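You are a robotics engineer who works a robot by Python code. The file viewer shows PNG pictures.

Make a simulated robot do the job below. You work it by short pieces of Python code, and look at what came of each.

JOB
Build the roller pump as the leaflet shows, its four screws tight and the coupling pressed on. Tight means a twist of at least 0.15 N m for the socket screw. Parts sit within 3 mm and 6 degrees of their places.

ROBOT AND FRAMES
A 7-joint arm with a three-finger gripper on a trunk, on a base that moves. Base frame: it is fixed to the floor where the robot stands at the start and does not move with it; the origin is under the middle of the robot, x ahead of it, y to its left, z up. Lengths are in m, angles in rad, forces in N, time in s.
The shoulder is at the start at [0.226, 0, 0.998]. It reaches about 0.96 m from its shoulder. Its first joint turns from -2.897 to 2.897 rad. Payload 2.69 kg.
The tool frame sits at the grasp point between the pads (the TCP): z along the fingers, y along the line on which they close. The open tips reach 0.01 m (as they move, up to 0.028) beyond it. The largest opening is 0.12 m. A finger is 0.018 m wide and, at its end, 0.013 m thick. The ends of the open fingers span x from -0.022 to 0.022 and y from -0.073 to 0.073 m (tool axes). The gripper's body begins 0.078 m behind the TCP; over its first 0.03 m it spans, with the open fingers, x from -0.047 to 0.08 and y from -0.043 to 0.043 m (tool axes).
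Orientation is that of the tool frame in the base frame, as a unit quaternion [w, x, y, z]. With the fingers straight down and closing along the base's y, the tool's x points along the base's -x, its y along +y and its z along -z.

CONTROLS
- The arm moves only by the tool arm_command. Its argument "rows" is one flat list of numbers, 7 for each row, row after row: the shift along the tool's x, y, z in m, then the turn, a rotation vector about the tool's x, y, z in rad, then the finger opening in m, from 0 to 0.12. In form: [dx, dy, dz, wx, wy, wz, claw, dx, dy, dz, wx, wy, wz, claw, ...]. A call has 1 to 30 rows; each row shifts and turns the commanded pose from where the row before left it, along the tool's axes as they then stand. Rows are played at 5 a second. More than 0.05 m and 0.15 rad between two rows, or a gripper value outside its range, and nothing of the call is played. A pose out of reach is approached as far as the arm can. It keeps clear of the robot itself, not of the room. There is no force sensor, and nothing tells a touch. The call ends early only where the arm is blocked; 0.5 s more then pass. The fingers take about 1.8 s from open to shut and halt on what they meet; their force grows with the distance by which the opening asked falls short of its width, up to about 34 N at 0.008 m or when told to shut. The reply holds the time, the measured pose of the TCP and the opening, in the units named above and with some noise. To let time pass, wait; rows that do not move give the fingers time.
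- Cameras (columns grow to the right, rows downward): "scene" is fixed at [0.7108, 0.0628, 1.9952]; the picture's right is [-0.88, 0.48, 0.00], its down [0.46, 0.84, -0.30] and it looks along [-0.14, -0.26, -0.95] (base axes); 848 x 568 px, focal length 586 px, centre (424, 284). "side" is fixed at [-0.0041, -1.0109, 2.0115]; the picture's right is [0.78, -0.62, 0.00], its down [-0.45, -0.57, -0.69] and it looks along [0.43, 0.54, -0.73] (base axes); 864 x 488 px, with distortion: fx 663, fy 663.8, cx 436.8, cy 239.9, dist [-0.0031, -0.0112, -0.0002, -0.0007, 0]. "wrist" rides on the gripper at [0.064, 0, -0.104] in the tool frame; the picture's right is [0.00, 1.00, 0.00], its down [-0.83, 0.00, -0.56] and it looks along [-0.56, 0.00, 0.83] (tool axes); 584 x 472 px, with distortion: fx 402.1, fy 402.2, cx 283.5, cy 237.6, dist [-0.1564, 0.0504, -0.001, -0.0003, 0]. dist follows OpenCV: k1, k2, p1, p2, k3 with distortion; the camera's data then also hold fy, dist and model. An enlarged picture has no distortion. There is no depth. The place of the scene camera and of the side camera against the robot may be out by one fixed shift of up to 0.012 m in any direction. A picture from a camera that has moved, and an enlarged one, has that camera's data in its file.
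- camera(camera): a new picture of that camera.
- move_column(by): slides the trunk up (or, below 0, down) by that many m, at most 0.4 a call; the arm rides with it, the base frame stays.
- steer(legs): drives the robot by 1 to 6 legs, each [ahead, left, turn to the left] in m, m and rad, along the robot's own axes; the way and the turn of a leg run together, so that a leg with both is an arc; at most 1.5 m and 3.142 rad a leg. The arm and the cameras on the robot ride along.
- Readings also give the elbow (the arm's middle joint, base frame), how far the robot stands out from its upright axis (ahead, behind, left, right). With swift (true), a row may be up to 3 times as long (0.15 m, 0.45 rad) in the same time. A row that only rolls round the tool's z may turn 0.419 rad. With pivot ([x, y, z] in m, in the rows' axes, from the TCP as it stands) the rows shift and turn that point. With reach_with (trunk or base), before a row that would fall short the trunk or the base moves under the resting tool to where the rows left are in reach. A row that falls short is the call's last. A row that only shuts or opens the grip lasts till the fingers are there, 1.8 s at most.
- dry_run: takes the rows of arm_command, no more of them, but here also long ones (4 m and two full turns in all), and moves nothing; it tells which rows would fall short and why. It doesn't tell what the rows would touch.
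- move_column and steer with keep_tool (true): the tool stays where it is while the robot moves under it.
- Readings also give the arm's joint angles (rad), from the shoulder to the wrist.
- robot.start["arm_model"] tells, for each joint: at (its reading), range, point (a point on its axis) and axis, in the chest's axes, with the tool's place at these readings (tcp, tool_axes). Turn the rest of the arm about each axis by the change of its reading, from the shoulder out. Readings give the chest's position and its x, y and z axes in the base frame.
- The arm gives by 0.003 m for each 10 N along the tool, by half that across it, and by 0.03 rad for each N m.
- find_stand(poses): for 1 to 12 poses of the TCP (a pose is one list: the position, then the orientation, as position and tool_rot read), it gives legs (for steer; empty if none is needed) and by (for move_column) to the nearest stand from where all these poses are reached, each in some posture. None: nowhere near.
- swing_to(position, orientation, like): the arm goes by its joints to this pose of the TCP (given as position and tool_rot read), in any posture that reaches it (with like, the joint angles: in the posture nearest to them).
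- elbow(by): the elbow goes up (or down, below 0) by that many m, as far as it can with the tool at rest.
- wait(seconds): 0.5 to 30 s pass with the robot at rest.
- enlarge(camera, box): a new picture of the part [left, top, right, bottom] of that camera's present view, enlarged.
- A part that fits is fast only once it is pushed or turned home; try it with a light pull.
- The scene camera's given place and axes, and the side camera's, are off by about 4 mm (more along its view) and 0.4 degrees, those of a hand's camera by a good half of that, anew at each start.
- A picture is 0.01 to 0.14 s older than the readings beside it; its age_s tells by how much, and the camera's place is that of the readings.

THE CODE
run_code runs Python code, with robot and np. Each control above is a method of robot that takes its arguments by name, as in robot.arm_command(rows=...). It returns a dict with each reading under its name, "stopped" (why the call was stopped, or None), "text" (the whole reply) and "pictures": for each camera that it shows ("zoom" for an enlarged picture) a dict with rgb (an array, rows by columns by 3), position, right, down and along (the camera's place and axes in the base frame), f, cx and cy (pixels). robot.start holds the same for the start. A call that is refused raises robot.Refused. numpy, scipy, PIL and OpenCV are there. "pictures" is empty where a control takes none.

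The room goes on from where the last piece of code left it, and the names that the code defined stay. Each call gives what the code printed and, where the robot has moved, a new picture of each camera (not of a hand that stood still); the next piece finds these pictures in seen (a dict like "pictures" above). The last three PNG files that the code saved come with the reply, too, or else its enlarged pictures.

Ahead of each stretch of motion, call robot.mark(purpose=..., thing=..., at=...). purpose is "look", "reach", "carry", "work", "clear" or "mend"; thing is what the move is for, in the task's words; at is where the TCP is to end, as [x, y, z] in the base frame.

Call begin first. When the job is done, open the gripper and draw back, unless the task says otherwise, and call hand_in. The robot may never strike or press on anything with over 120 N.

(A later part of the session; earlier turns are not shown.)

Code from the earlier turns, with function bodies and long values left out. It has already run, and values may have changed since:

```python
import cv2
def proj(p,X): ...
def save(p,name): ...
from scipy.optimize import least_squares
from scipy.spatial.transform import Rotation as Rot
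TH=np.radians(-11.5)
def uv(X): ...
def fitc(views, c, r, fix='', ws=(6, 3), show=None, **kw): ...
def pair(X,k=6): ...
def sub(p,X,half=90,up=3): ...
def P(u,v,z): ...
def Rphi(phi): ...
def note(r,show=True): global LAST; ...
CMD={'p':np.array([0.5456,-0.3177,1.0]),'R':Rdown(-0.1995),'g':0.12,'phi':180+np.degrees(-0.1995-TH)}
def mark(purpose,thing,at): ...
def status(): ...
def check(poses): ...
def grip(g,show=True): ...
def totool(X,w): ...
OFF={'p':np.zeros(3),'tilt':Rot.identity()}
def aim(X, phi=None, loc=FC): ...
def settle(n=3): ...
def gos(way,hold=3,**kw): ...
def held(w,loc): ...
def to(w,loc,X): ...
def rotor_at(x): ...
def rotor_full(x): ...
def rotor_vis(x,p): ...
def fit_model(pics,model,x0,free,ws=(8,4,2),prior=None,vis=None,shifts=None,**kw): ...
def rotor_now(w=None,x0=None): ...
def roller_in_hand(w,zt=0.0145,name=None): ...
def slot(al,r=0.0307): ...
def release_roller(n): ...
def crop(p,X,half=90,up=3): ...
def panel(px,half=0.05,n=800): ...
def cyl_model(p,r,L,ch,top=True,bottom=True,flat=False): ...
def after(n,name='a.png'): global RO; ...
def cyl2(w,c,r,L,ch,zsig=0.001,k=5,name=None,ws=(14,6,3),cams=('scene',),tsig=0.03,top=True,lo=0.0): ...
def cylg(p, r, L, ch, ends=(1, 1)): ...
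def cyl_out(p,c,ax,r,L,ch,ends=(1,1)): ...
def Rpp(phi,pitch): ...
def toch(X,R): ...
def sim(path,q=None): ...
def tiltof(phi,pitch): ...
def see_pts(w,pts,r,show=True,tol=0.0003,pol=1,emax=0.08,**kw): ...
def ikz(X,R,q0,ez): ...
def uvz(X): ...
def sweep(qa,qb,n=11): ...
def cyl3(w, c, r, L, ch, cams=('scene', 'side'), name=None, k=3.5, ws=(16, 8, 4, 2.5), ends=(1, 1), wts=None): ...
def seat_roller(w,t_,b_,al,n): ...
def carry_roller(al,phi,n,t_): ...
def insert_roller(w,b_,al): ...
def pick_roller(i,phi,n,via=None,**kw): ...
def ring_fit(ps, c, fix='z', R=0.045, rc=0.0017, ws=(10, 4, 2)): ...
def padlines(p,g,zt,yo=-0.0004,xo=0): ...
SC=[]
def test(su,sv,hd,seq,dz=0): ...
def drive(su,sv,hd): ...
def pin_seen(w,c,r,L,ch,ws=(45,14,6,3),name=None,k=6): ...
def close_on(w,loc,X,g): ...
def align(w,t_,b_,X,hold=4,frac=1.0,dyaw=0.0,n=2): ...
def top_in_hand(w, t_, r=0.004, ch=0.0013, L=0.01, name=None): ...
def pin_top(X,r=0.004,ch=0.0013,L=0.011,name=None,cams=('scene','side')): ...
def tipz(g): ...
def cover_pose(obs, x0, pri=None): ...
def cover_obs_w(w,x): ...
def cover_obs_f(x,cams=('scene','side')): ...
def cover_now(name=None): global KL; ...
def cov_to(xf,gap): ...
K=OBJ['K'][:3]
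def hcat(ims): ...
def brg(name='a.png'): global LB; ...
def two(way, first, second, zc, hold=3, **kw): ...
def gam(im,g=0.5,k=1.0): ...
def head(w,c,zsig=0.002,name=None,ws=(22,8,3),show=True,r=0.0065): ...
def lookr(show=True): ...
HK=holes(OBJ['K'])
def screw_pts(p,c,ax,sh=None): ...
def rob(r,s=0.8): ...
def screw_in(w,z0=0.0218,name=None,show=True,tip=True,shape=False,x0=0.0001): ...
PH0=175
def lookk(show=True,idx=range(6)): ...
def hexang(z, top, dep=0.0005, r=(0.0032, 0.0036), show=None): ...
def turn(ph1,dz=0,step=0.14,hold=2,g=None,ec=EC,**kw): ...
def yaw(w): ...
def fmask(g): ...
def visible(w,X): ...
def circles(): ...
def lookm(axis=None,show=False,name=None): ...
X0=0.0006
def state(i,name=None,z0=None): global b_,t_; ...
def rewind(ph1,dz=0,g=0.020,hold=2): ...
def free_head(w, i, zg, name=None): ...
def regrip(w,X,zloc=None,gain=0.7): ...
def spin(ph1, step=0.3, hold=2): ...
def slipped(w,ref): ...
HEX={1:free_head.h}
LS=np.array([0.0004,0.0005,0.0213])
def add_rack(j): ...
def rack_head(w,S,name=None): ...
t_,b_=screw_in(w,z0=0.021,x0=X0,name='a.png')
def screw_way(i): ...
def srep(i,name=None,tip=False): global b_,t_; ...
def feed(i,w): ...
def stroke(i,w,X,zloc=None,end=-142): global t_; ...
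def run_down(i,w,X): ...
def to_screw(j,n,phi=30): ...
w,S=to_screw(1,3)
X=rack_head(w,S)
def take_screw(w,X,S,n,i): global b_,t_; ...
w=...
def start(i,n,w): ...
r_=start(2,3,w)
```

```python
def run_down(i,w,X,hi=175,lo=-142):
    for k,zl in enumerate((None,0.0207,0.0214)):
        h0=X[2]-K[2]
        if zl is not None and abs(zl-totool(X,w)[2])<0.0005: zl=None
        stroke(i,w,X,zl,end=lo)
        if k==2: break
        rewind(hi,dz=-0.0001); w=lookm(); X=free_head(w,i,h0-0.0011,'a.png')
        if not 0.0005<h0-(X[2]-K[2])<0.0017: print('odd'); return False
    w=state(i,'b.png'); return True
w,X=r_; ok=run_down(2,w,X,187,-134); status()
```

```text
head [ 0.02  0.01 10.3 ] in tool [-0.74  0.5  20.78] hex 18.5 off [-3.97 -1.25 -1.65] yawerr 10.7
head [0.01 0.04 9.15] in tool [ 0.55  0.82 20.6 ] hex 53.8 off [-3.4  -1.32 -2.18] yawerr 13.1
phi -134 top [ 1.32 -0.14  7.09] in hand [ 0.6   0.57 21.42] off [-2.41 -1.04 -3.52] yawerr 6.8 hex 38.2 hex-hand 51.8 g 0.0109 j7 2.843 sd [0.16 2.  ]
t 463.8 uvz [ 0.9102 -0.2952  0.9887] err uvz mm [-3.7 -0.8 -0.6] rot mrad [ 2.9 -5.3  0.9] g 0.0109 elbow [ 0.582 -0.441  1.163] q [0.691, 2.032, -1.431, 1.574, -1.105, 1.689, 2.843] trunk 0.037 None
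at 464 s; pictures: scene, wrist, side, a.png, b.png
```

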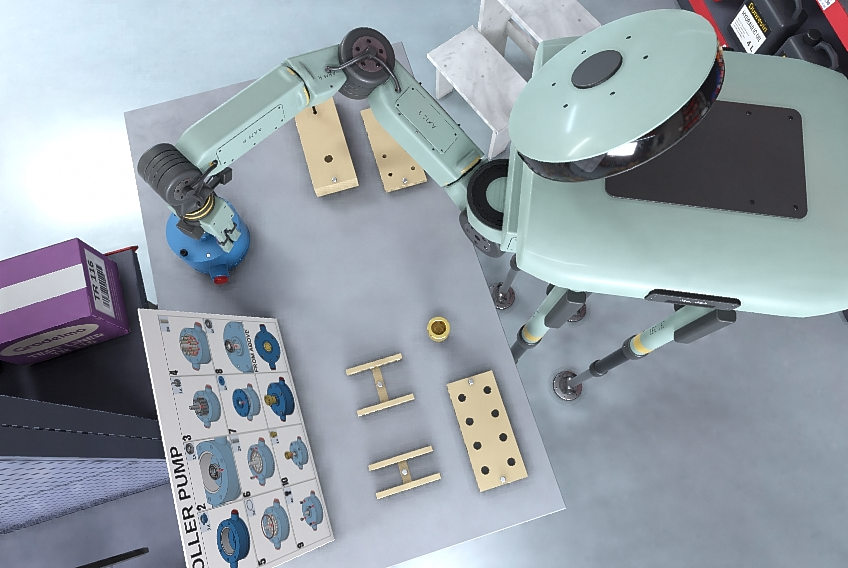

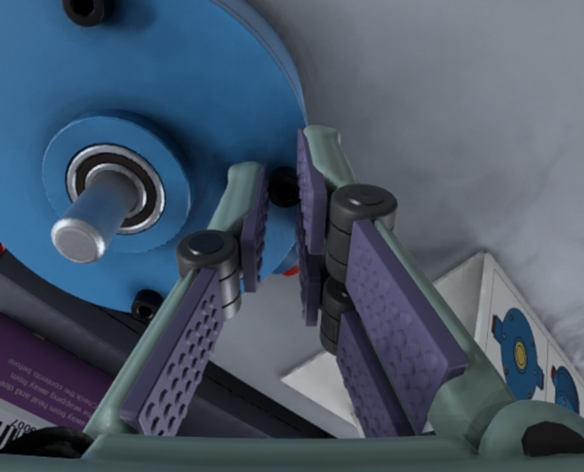

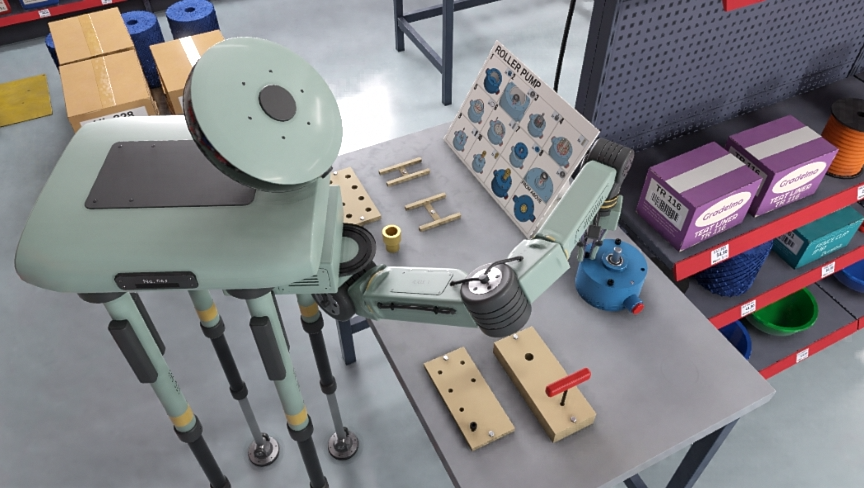

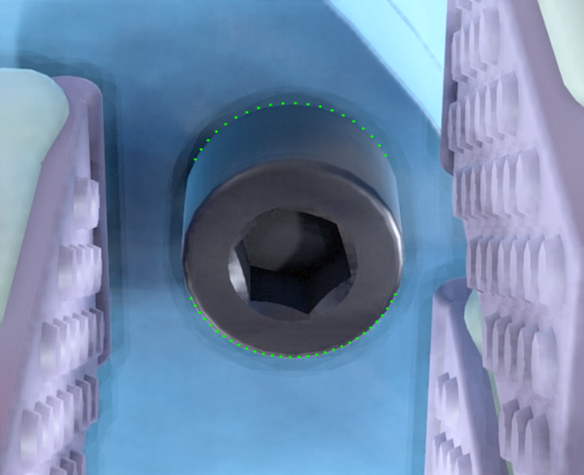

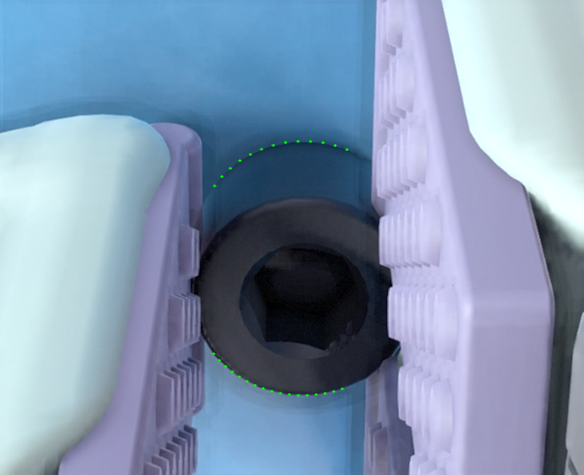

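```python
mark('clear','screw 3',CMD['p']+[0,0,0.05])
grip(0.022,False); add_rack(1)
w,S=to_screw(0,4)
w=lookr(); X=rack_head(w,S); save(rack_head.im,'b.png'); status()
save(hcat([gam(sub(p,K+[0,0,0.01],240,1.5)['rgb'],0.7,1.2) for p in pair(K)]),'a.png')
```

```text
hole [ 0.518  -0.4603  0.0046] 0.069
cam-cmd uvz mm [-2.78 -3.84 -1.17] rot mrad [-2.8  0.8 11.1] pt uvz [ 0.5173 -0.5068  0.9408]
reg n 2 dt uvz [ 0.19 -0.22 -0.34] dw [ 0.2 -0.   0.8] res mm 0.006 off [-2.59 -4.06 -1.51] tilt [-2.6  0.8 11.9]
head in tool [ 0.68 -1.61 33.29] uv [ 0.5173 -0.5054]
t 471.4 uvz [ 0.5184 -0.5062  0.9411] err uvz mm [-1.7 -3.3 -0.9] rot mrad [-1.2 -2.6  6.8] g 0.0218 elbow [ 0.177 -0.42   1.098] q [1.984, 1.808, -1.166, 2.176, -1.14, 1.751, -0.689] trunk 0.037 None
at 471 s; pictures: scene, wrist, side, b.png, a.png
```

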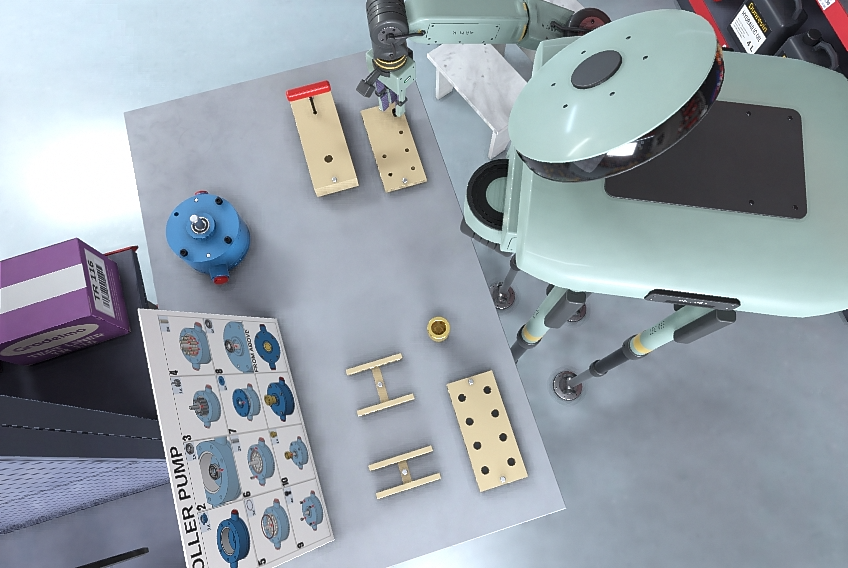

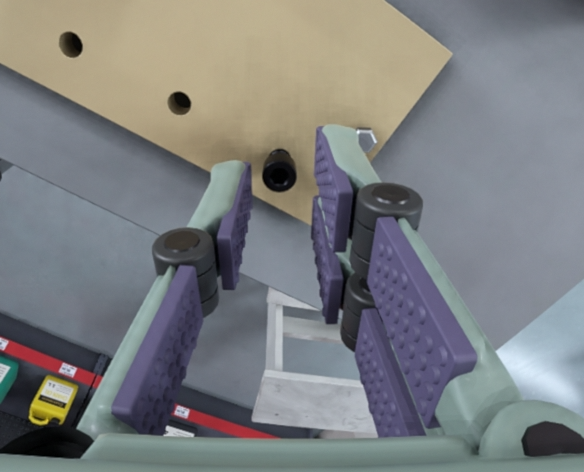

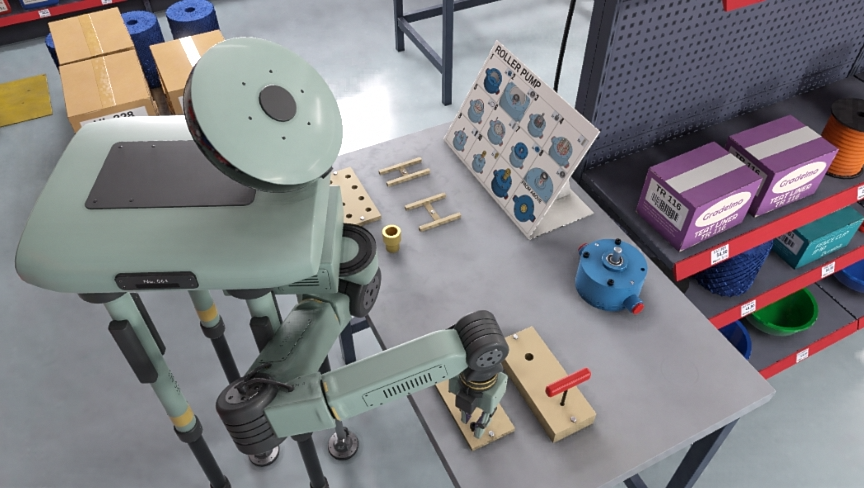

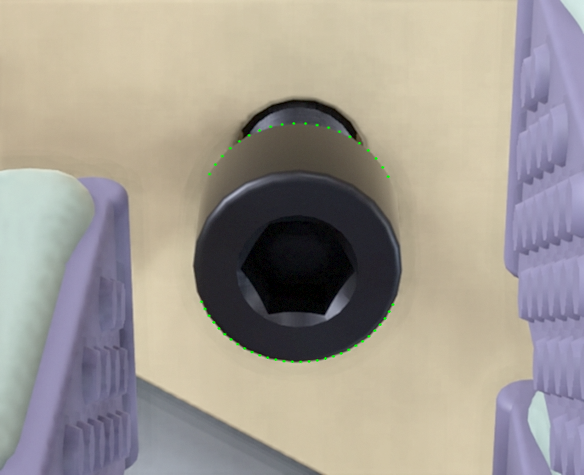

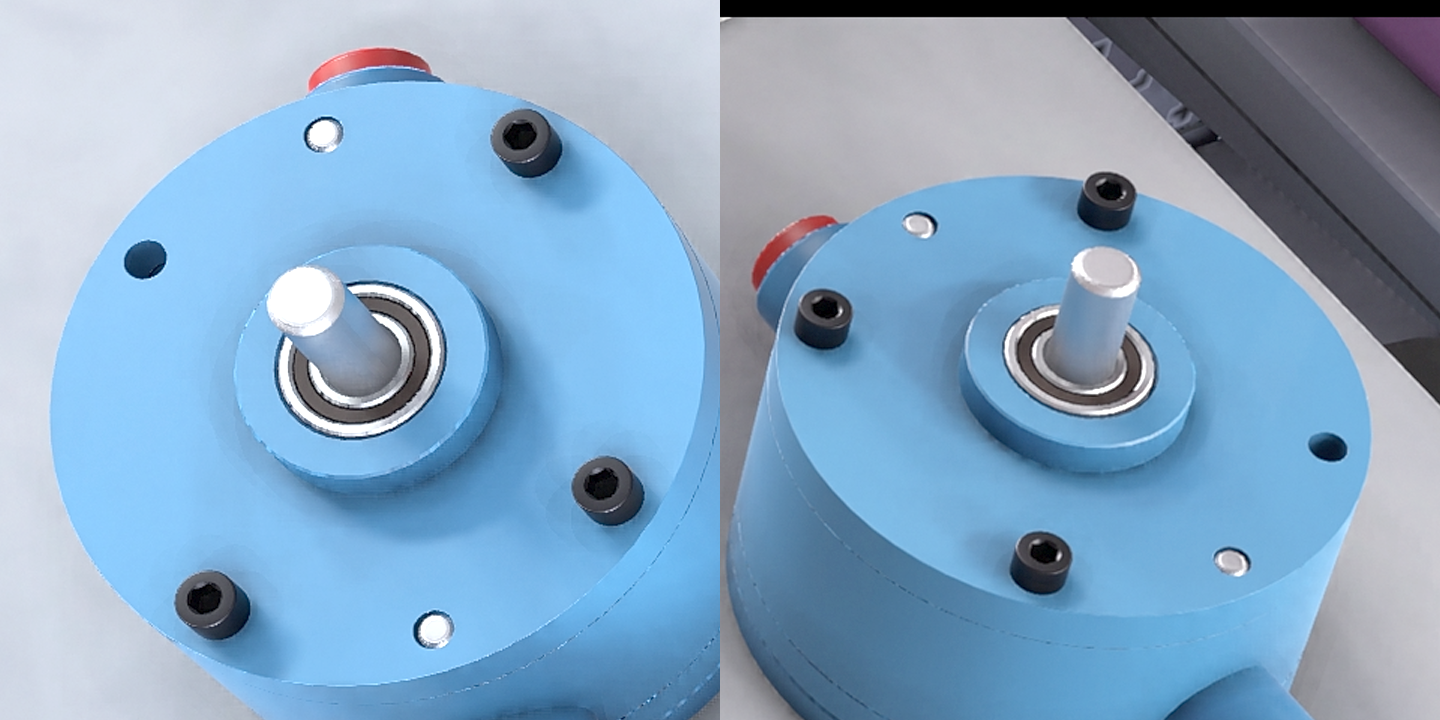

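```python
KP=pair(P(0.683,-0.547,0.965),6); save(KP[0],'c.png'); save(KP[1],'d.png')
if take_screw(w,X,S,4,5):
    FREE=set(); w=srep(5,'a.png',True)
status(); save(hcat([KP[0]['rgb'],KP[1]['rgb']]),'c.png')
```

```text
cam-cmd uvz mm [-3.47 -4.38 -0.61] rot mrad [-2.8  0.  11.6] pt uvz [ 0.5159 -0.5059  0.9294]
reg n 2 dt uvz [ 0.41  0.42 -0.7 ] dw [ 0.1 -0.   0.4] res mm 0.004 off [-3.07 -3.96 -1.31] tilt [-2.7 -0.  12. ]
head in tool [ 0.86  0.35 21.49] uv [ 0.5172 -0.5054]
grip 0.0111
cam-cmd uvz mm [-2.87 -3.97 -0.85] rot mrad [-2.6  1.2 11. ] pt uvz [ 0.5165 -0.5055  0.9472]
screw top [ 0.59  0.82 21.44] tip [ 0.68  0.27 49.44] med 0.24 n 84 []
cam-cmd uvz mm [-2.91  0.17  0.55] rot mrad [ 5.1 -6.3  8.4] pt uvz [ 0.994  -0.3791  1.0133]
top [-1.14  1.71 33.35] tip [-1.02  1.31  5.36] in hand [ 0.6   0.83 21.34] off [-3.26  0.1  -0.74] g 0.0111 sd [0.06 0.06 0.09]
t 481.8 uvz [ 0.9929 -0.3797  1.0138] err uvz mm [-4.  -0.4  1.1] rot mrad [ 4.2 -3.8  5. ] g 0.0111 elbow [ 0.659 -0.41   1.115] q [0.447, 1.873, -1.321, 1.011, -1.429, 1.932, -2.869] trunk 0.037 None
at 482 s; pictures: scene, wrist, side, b.png, a.png, c.png
```

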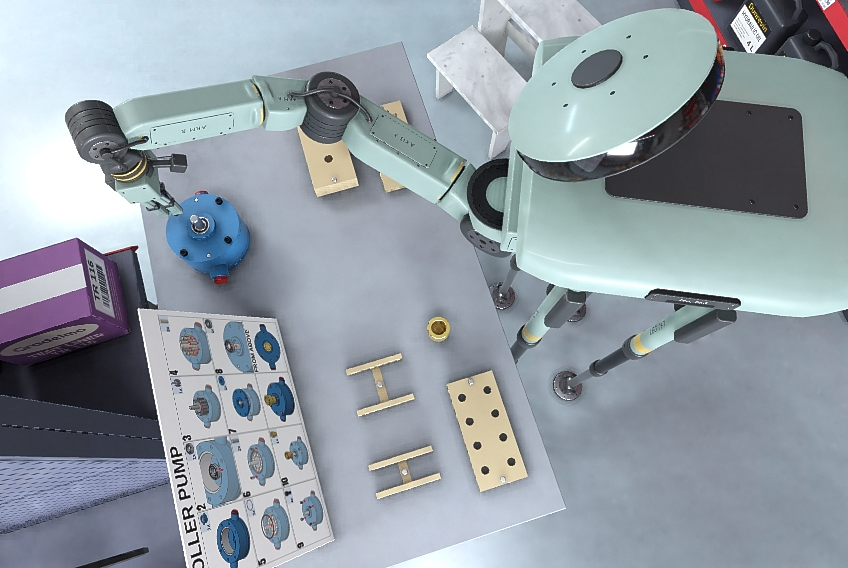

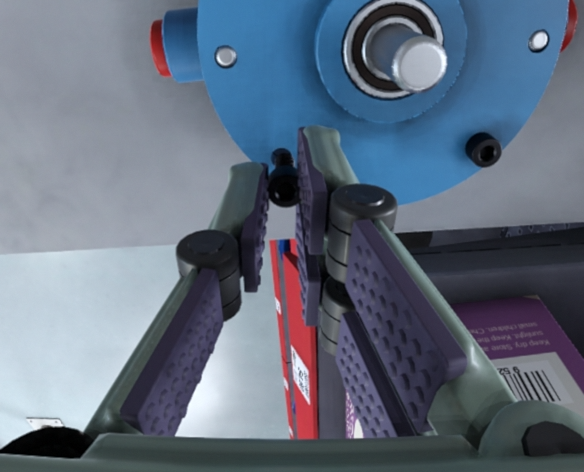

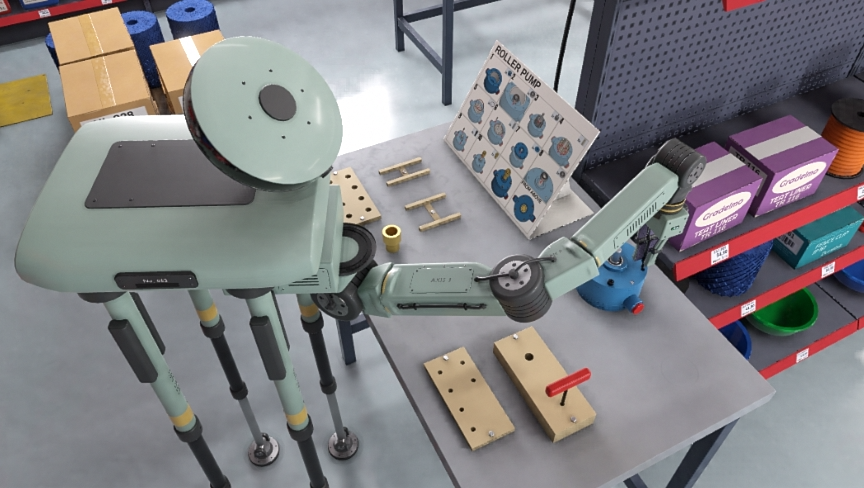

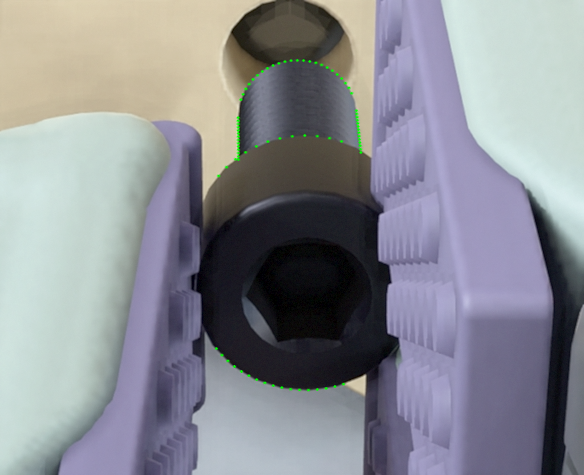

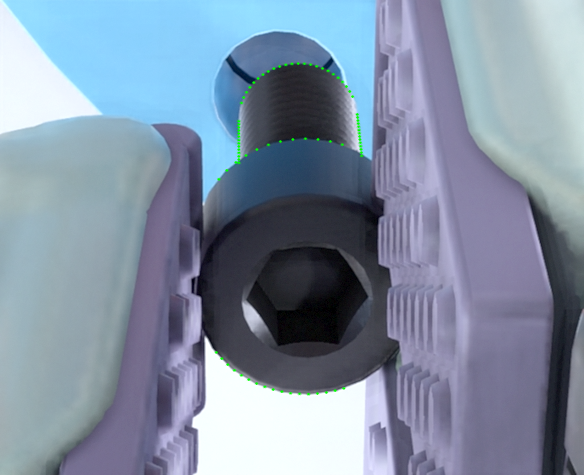

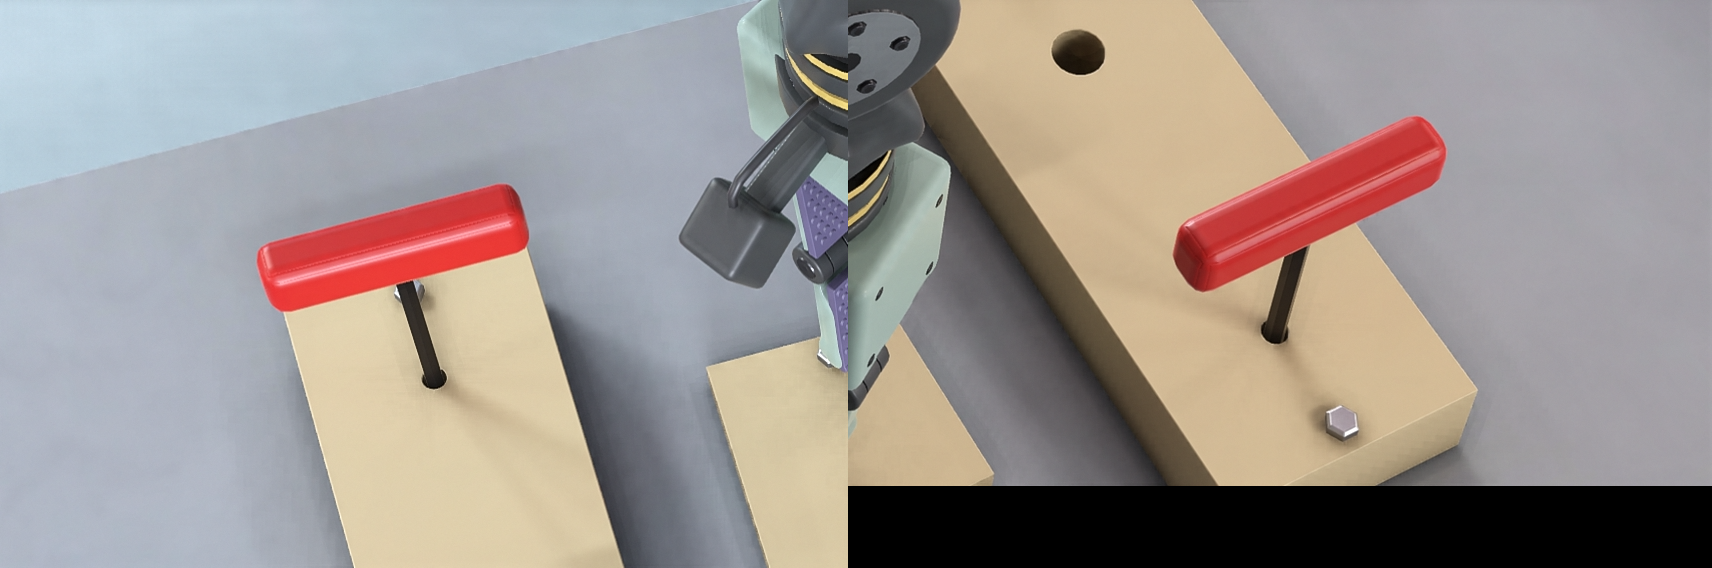

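```python
def feed(i,w,g1=0.75):
    t=to(w,b_,HK[i]); t[:2]=CMD['p'][:2]+g1*(t-CMD['p'])[:2]; z0=t_[2]
    gos([t+[0,0,0.002],t-[0,0,0.0003]],hold=1,vmax=0.003,rnd=0.001); w=srep(i,None,False)
    B=held(w,b_)-HK[i]
    if np.linalg.norm(B[:2])>0.0009 or abs(t_[2]-z0)>0.0006: print('check'); return w,False
    mid=0.75*b_+0.25*t_; t=to(w,b_,HK[i]); t[:2]=CMD['p'][:2]+0.5*(to(w,mid,HK[i])-CMD['p'])[:2]
    gos([t-[0,0,0.003],t-[0,0,0.0166]],hold=2,vmax=0.003,rnd=0.001); w=srep(i,'a.png'); return w,True
def start(i,n,w,lo=-142):
    w,ok=feed(i,w)
    T=held(w,t_)[2]-K[2]
    if not ok or not 0.0118<T<0.0134: print('check',T); return None
    mark('work','screw %d'%n,CMD['p']-[0,0,0.004])
    turn(159,dz=-0.0012,hold=0); spin(lo,step=0.26); w=state(i,'a.png')
    if held(w,t_)[2]-K[2]>T-0.0004: print('not drawn in?'); return None
    rewind(175); w=lookm(); X=free_head(w,i,0.0115,'b.png'); return w,X
r_=start(5,4,w,-150); status()
```

```text
cam-cmd uvz mm [-1.22 -0.13  0.74] rot mrad [ 3.2 -5.1  8.8] pt uvz [ 0.9964 -0.3804  1.0078]
top [ 0.65  0.65 27.49] tip [ 0.75  0.2  -0.51] in hand [ 0.6   0.75 21.52] off [-2.21  0.13 -0.77] g 0.0111 sd [0.06 0.06 0.09]
cam-cmd uvz mm [-2.26 -0.42  1.51] rot mrad [ 4.2 -7.9 10.3] pt uvz [ 0.995  -0.3808  0.9925]
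top [ 0.06  0.11 12.32] tip [  0.21  -0.3  -15.68] in hand [ 0.6   0.75 21.47] off [-2.48 -0.28  0.11] g 0.0111 sd [0.04 0.04 0.08]
phi -150 top [-0.01  0.16 11.16] in hand [ 0.6   0.76 21.57] off [-2.72  0.06  0.25] yawerr 12.5 hex 33.6 hex-hand 2.9 g 0.0111 j7 2.749 sd [0.09 0.26]
head [ 0.02  0.08 11.6 ] in tool [ 0.27  1.26 19.6 ] hex 34.2 off [-2.9 -0.9 -1.3] yawerr 14.6
t 494.8 uvz [ 0.9943 -0.3813  0.9901] err uvz mm [-3.  -0.9  0.3] rot mrad [6.  0.3 9. ] g 0.0194 elbow [ 0.652 -0.415  1.106] q [0.468, 1.847, -1.349, 1.052, -1.424, 1.895, -2.861] trunk 0.037 None
at 495 s; pictures: scene, wrist, side, a.png, b.png
```

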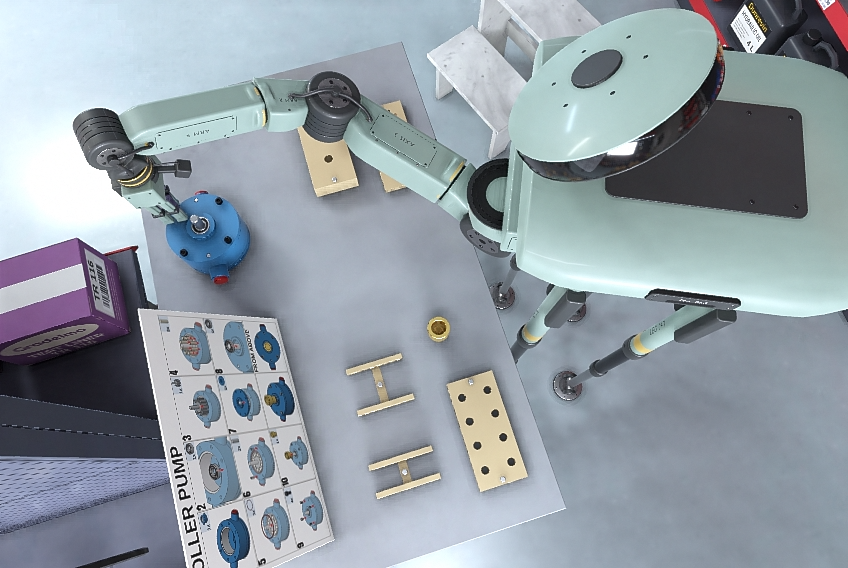

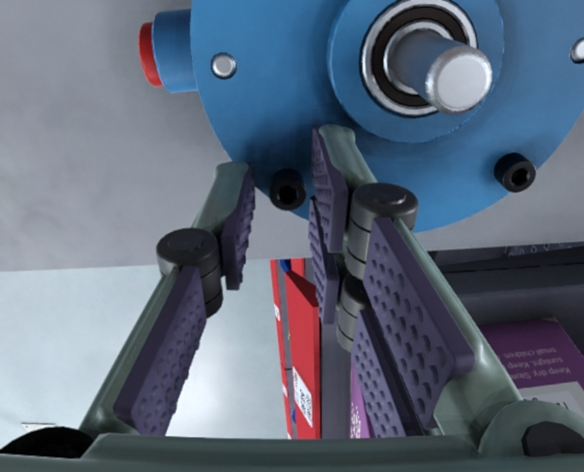

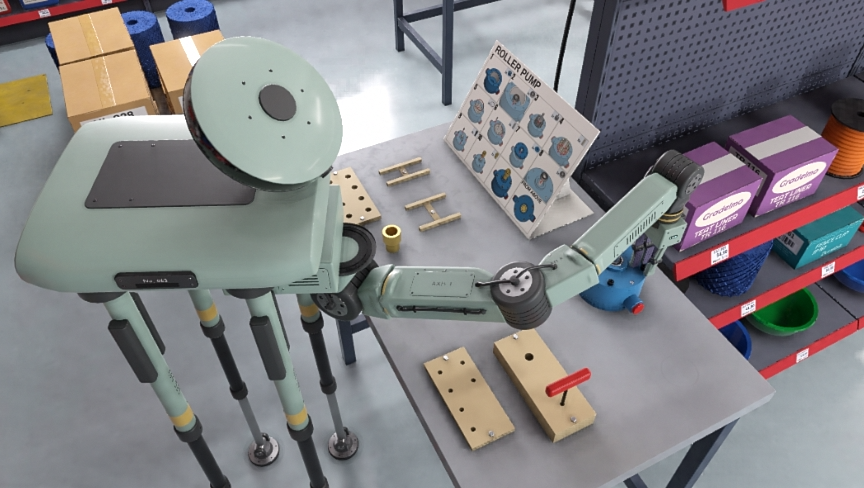

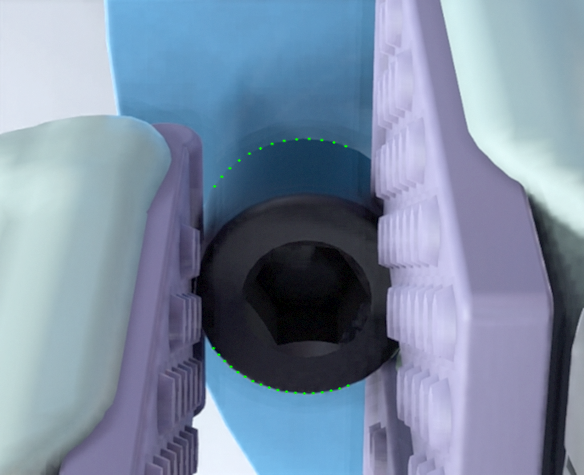

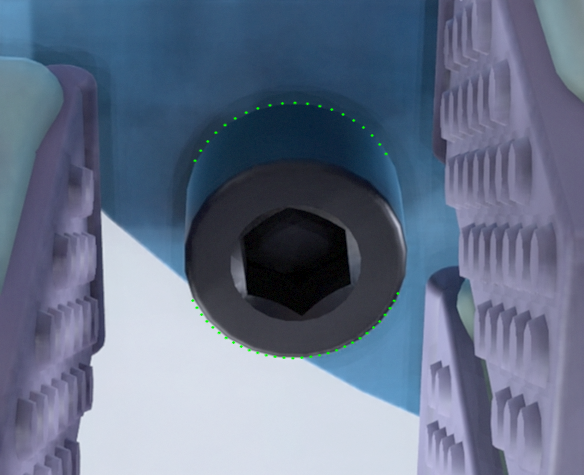

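```python
w,X=r_; ok=run_down(5,w,X,175,-153); status()
```

```text
head [ 0.02  0.1  10.45] in tool [ 0.13  0.63 19.67] hex 56.4 off [-3.   -0.16 -1.57] yawerr 15.0
head [0.02 0.08 9.27] in tool [ 0.35  0.74 20.82] hex 29.7 off [-2.97 -0.25 -1.83] yawerr 17.7
phi -153 top [-0.11  0.11  7.99] in hand [ 0.6   0.62 22.29] off [-3.14  0.28 -1.52] yawerr 14.5 hex 55.7 hex-hand 27.9 g 0.0095 j7 2.803 sd [0.09 0.26]
t 523.3 uvz [ 0.9964 -0.3802  0.99  ] err uvz mm [-1.8  0.3  0.9] rot mrad [ 2.5 -1.2  8.5] g 0.0095 elbow [ 0.64  -0.402  1.16 ] q [0.478, 2.049, -1.698, 1.058, -1.089, 1.696, 2.803] trunk 0.037 None
at 523 s; pictures: scene, wrist, side, a.png, b.png
```

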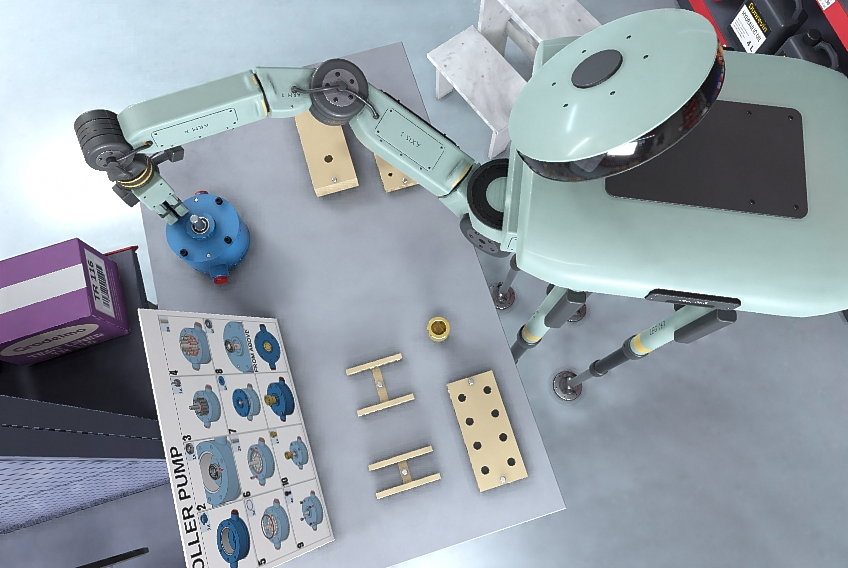

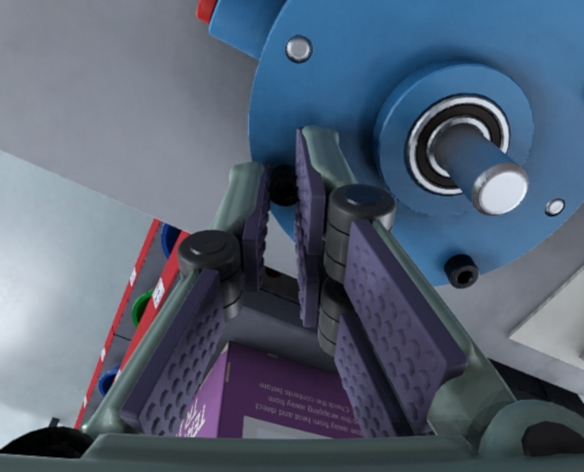

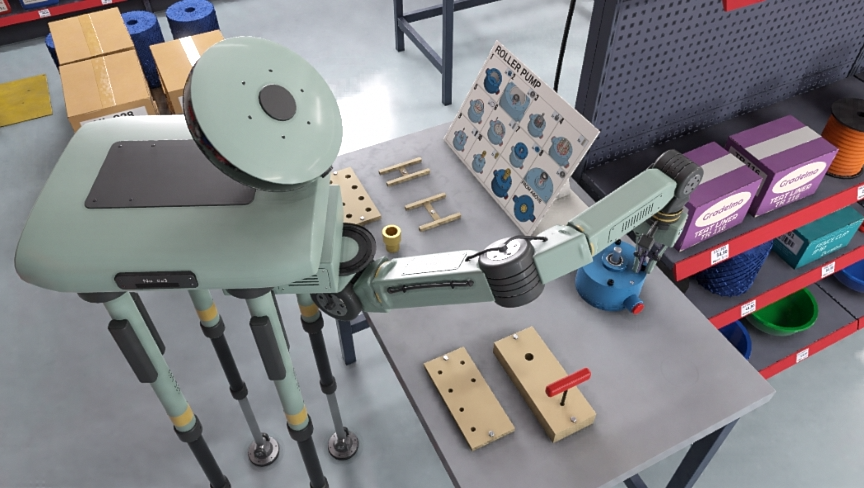

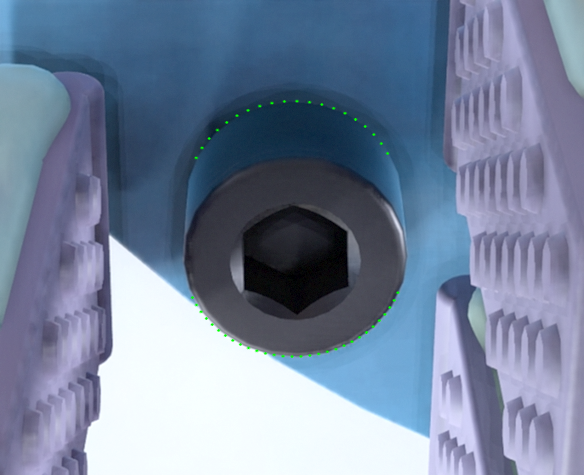

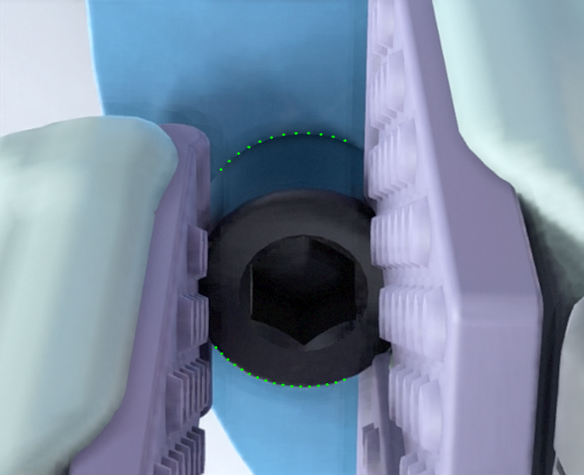

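```python
KH0=P(0.683,-0.547,0.914)
xk=fitc(list(KP),KH0,0.0045,ws=(8,4,2),pol=1); print('hole',np.round(np.r_[uv(xk[:3]),xk[2:]],4),fitc.err)
def red(p): 
    im=p['rgb'].astype(np.float32); return im[...,0]-0.5*(im[...,1]+im[...,2])
from skimage import measure
```

```text
hole [ 0.6819 -0.5471  0.9149  0.0043] 0.016957489371553433
Traceback (most recent call last):
  File "code144", line 5, in <module>
    from skimage import measure
ModuleNotFoundError: No module named 'skimage'
at 523 s; pictures: none, as the robot has not moved
```

```python
def red(p): 
    im=p['rgb'].astype(np.float32); return im[...,0]-0.5*(im[...,1]+im[...,2])
def red_contour(p,X):
    m=(cv2.resize(cv2.GaussianBlur(red(p),(0,0),0.7),None,fx=3,fy=3,interpolation=cv2.INTER_CUBIC)>75).astype(np.uint8)
    cs,_=cv2.findContours(m,cv2.RETR_EXTERNAL,cv2.CHAIN_APPROX_NONE); q=proj(p,X)[0]*3
    c=max(cs,key=lambda c:cv2.contourArea(c)/(1+(np.linalg.norm(c[:,0].mean(0)-q)/300)**2)); return (c[::6,0]+0.5)/3-0.5
def Rkey(x): return (Rot.from_rotvec([x[4],x[5],0])*Rot.from_euler('z',TH+x[3])).as_matrix()
def box_dist(p,px,x,dims):
    # distance of each ray from the rounded box's surface
    R=Rkey(x); o=(p['position']-x[:3])@R; d=np.stack([(px[:,0]-p['cx'])/p['f'],(px[:,1]-p['cy'])/p.get('fy',p['f']),np.ones(len(px))],1)@np.array([p['right'],p['down'],p['along']]); d=d/np.linalg.norm(d,axis=1)[:,None]@R
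    h=np.array(dims[:3])/2-dims[3]; t0=-(d@o); lo,hi=t0-0.06,t0+0.06
    f=lambda t: np.linalg.norm(np.maximum(np.abs(o+t[:,None]*d)-h,0),axis=1)+np.minimum((np.abs(o+t[:,None]*d)-h).max(1),0)
    for _ in range(45):
        a,b=lo+(hi-lo)/3,hi-(hi-lo)/3; s=f(a)<f(b); hi=np.where(s,b,hi); lo=np.where(s,lo,a)
    return f((lo+hi)/2)-dims[3]
x0=np.r_[P(0.683,-0.547,0.995),0,0,0,0.085,0.016,0.018,0.004]; C_=[red_contour(p,x0[:3]) for p in KP]
s=least_squares(lambda x:np.r_[np.concatenate([box_dist(p,c,x,x[6:])/0.0001 for p,c in zip(KP,C_)]),x[4:6]/0.05],x0,x_scale=1e-3,loss='soft_l1',diff_step=None); xh=s.x
print('handle centre',np.round(np.r_[uv(xh[:3]),xh[2]],4),'yaw',round(np.degrees(xh[3]),2),'tilt',np.round(1000*uv(np.r_[xh[4:6],0]),1),'dims',np.round(1000*xh[6:],2),'med',np.median(np.abs(s.fun)))
print('hole',np.round(np.r_[uv(xk[:3]),xk[2:]],4))
save(hcat([gam(sub(p,P(0.683,-0.547,0.94),90,5)['rgb'],0.55,2.0) for p in KP]),'a.png')
```

```text
handle centre [ 0.6821 -0.5471  0.9907] yaw -0.6 tilt [ 5.2 -0. ] dims [89.09 17.86 21.89  6.09] med 0.5268878958218821
hole [ 0.6819 -0.5471  0.9149  0.0043]
at 523 s; pictures: a.png
```

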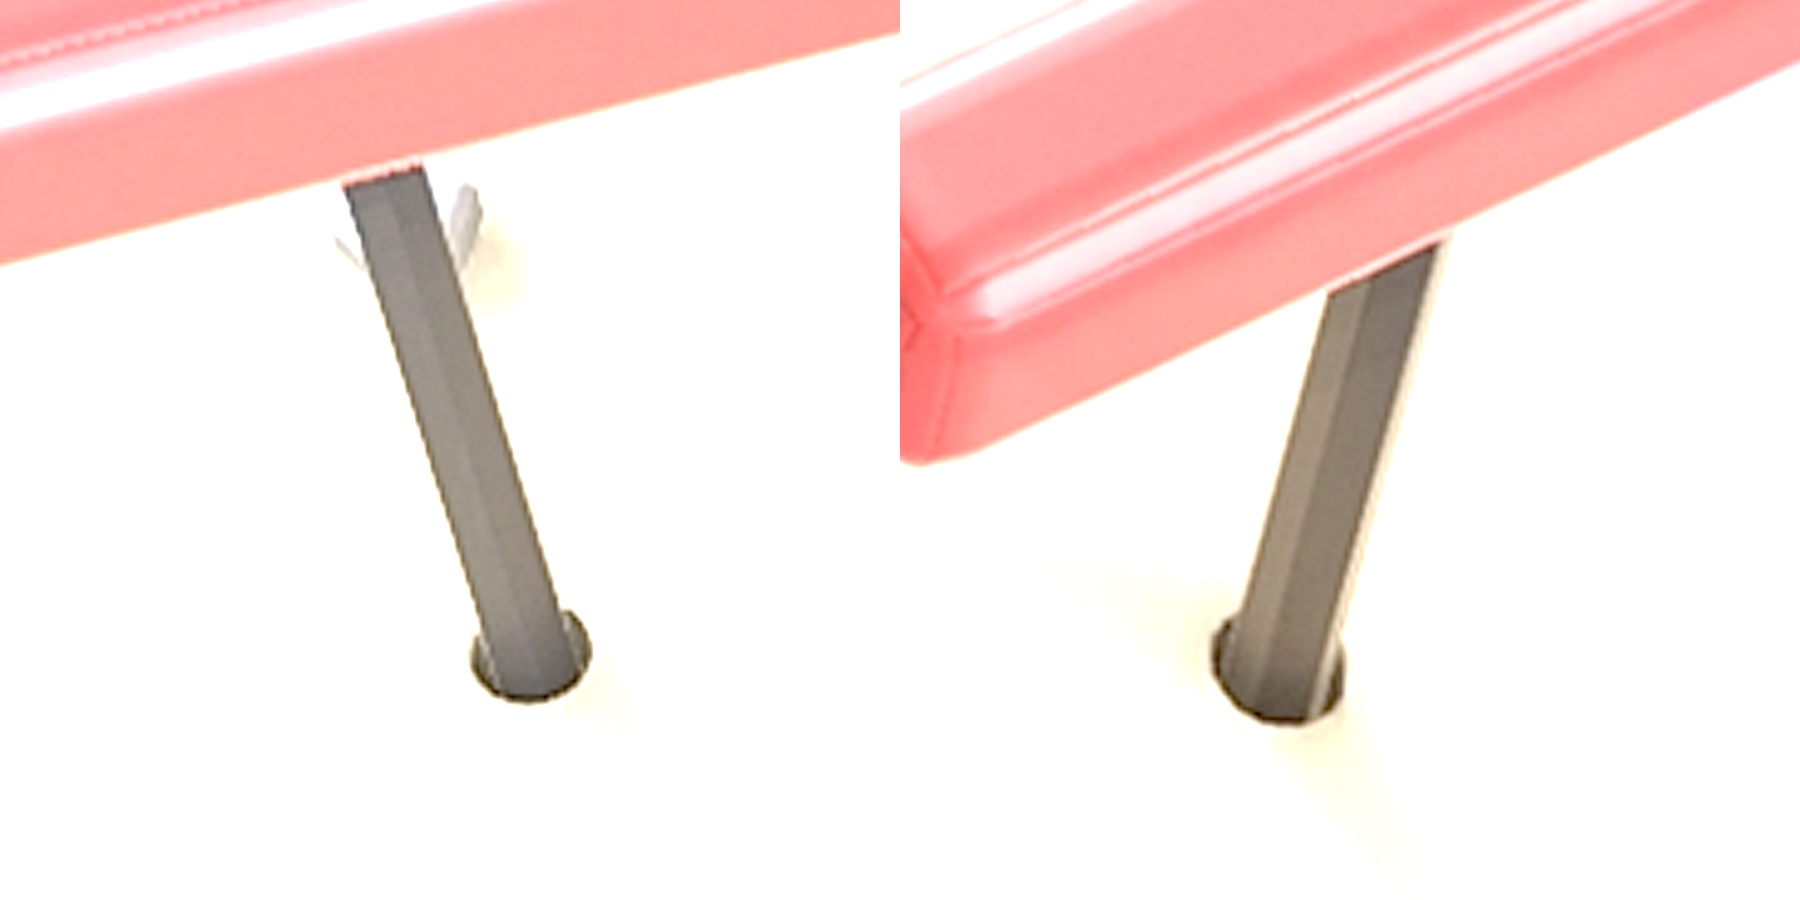

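```python
KC=xh[:3].copy(); KD=xh[6:].copy(); KH=xk[:3].copy()
g=0.01
def seq_test(zs):
    ps=[(CMD['p']+[0,0,0.06],Rphi(-150),g),(KC+[0,0,0.06],Rphi(0),g),(KC,Rphi(0),g),(KC+[0,0,0.09],Rphi(0),g)]
    for i,(a_,b2) in {1:(17,-20),4:(160,-40),2:(160,-40),5:(120,-30)}.items():
        ps+=[(np.r_[HK[i][:2],zs+0.015],Rphi(a_),g),(np.r_[HK[i][:2],zs],Rphi(a_),g),(np.r_[HK[i][:2],zs],Rphi((a_+b2)/2),g),(np.r_[HK[i][:2],zs],Rphi(b2),g),(np.r_[HK[i][:2],zs+0.015],Rphi(b2),g)]
    return ps
for zs in (1.078,1.09,1.10):
    ps=seq_test(zs); print(zs,check(ps[:14])); print('   ',check(ps[:4]+ps[14:]))
```

```text
1.078 would fall short: row 10, 11, 12, 13 (row 10: joint 2, 7 at its end (1 is at the shoulder); short by 0.027 m and 0.716 rad; another posture of the arm reaches the last pose; with reach_with the robot looks for a place from which the rows are in reach)
    every row is in reach
1.09 would fall short: row 10, 11, 12, 13 (row 10: joint 2, 7 at its end (1 is at the shoulder); short by 0.027 m and 0.698 rad; another posture of the arm reaches the last pose; with reach_with the robot looks for a place from which the rows are in reach)
    every row is in reach
1.1 would fall short: row 10, 11, 12, 13 (row 10: joint 2, 7 at its end (1 is at the shoulder); short by 0.026 m and 0.698 rad; another posture of the arm reaches the last pose; with reach_with the robot looks for a place from which the rows are in reach)
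    every row is in reach
at 523 s; pictures: scene, wrist, side
```

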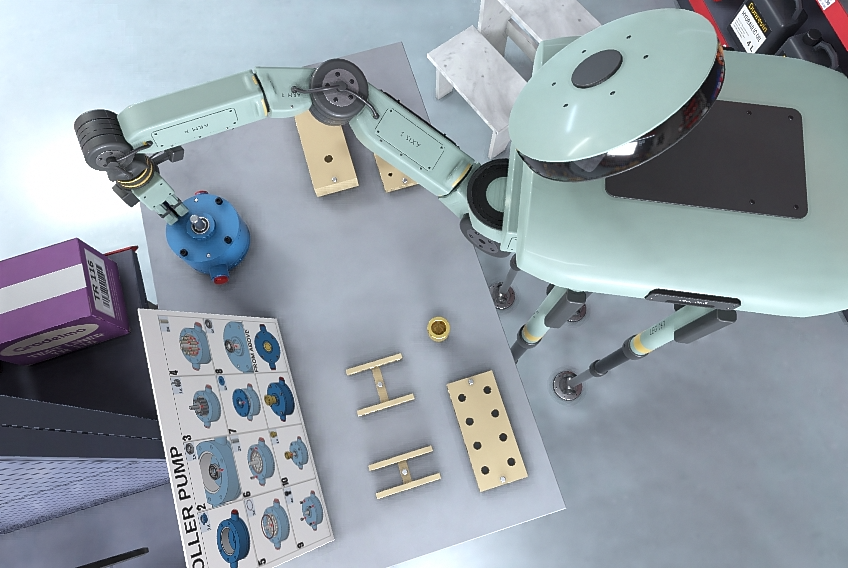

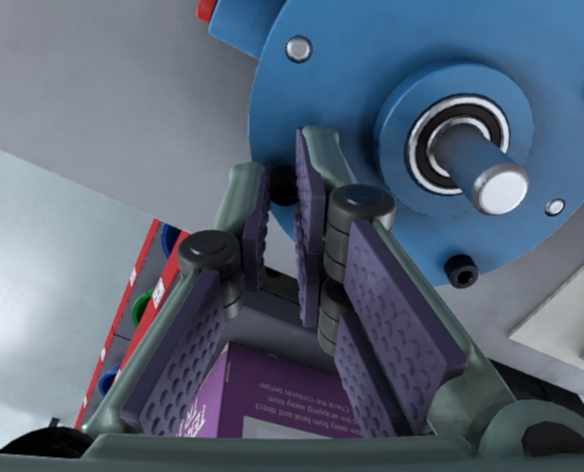

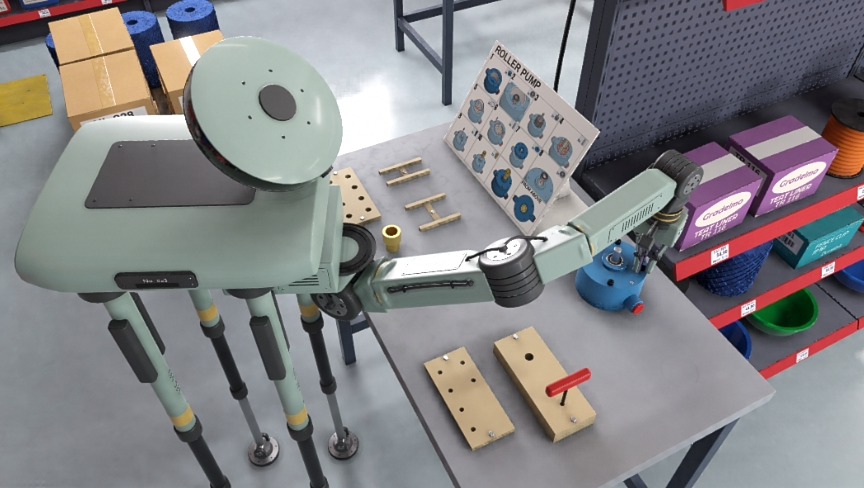

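```python
ps=seq_test(1.09); ps.insert(9,(np.r_[K[:2],1.1],Rphi(70),g)); t=check(ps[:15]); print(t)
assert 'every row' in t
mark('clear','screw 4',CMD['p']+[0,0,0.05])
grip(0.022,False); w=lookm(); X=free_head(w,5,0.008); HEX[5]=free_head.h
LK=np.array([0.0005,-0.0004,0.003]); OFF['p']=np.array([-0.003,-0.002,-0.001]); pre=aim(KC+[0,0,0.047],-0.6,LK); p0=CMD['p'].copy(); up=np.r_[p0[:2],1.056]
w=two([up,np.r_[pre[:2],1.062],pre],None,('reach','hex key',aim(KC,0,LK)),1.03,phi=-1.2,g=0.034,gspan=(0.2,0.8),pspan=(0.03,0.93),rnd=[0.015,0.018],hold=4)
status(); ps=pair(KC+[0,0,0.01]); save(hcat([sub(p,KC+[0,0,0.01],200,1.5)['rgb'] for p in ps]),'a.png')
save(hcat([gam(sub(p,K+[0,0,0.01],240,1.5)['rgb'],0.7,1.2) for p in pair(K)]),'b.png')
```

```text
every row is in reach
head [-0.01  0.03  8.22] in tool [ 0.72  0.53 22.1 ] hex 58.7 off [-3.12  0.27 -1.48] yawerr 15.5
cam-cmd uvz mm [-2.92 -2.01 -1.08] rot mrad [ 3.5 -1.3 10.5] pt uvz [ 0.6812 -0.5469  1.0406]
t 530.6 uvz [ 0.6829 -0.5468  1.0409] err uvz mm [-1.2 -1.9 -0.8] rot mrad [ 2.5 -5.8  5.2] g 0.0335 elbow [ 0.347 -0.487  1.15 ] q [1.438, 1.963, -1.19, 1.644, -1.122, 1.885, -0.066] trunk 0.037 None
at 531 s; pictures: scene, wrist, side, a.png, b.png
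```

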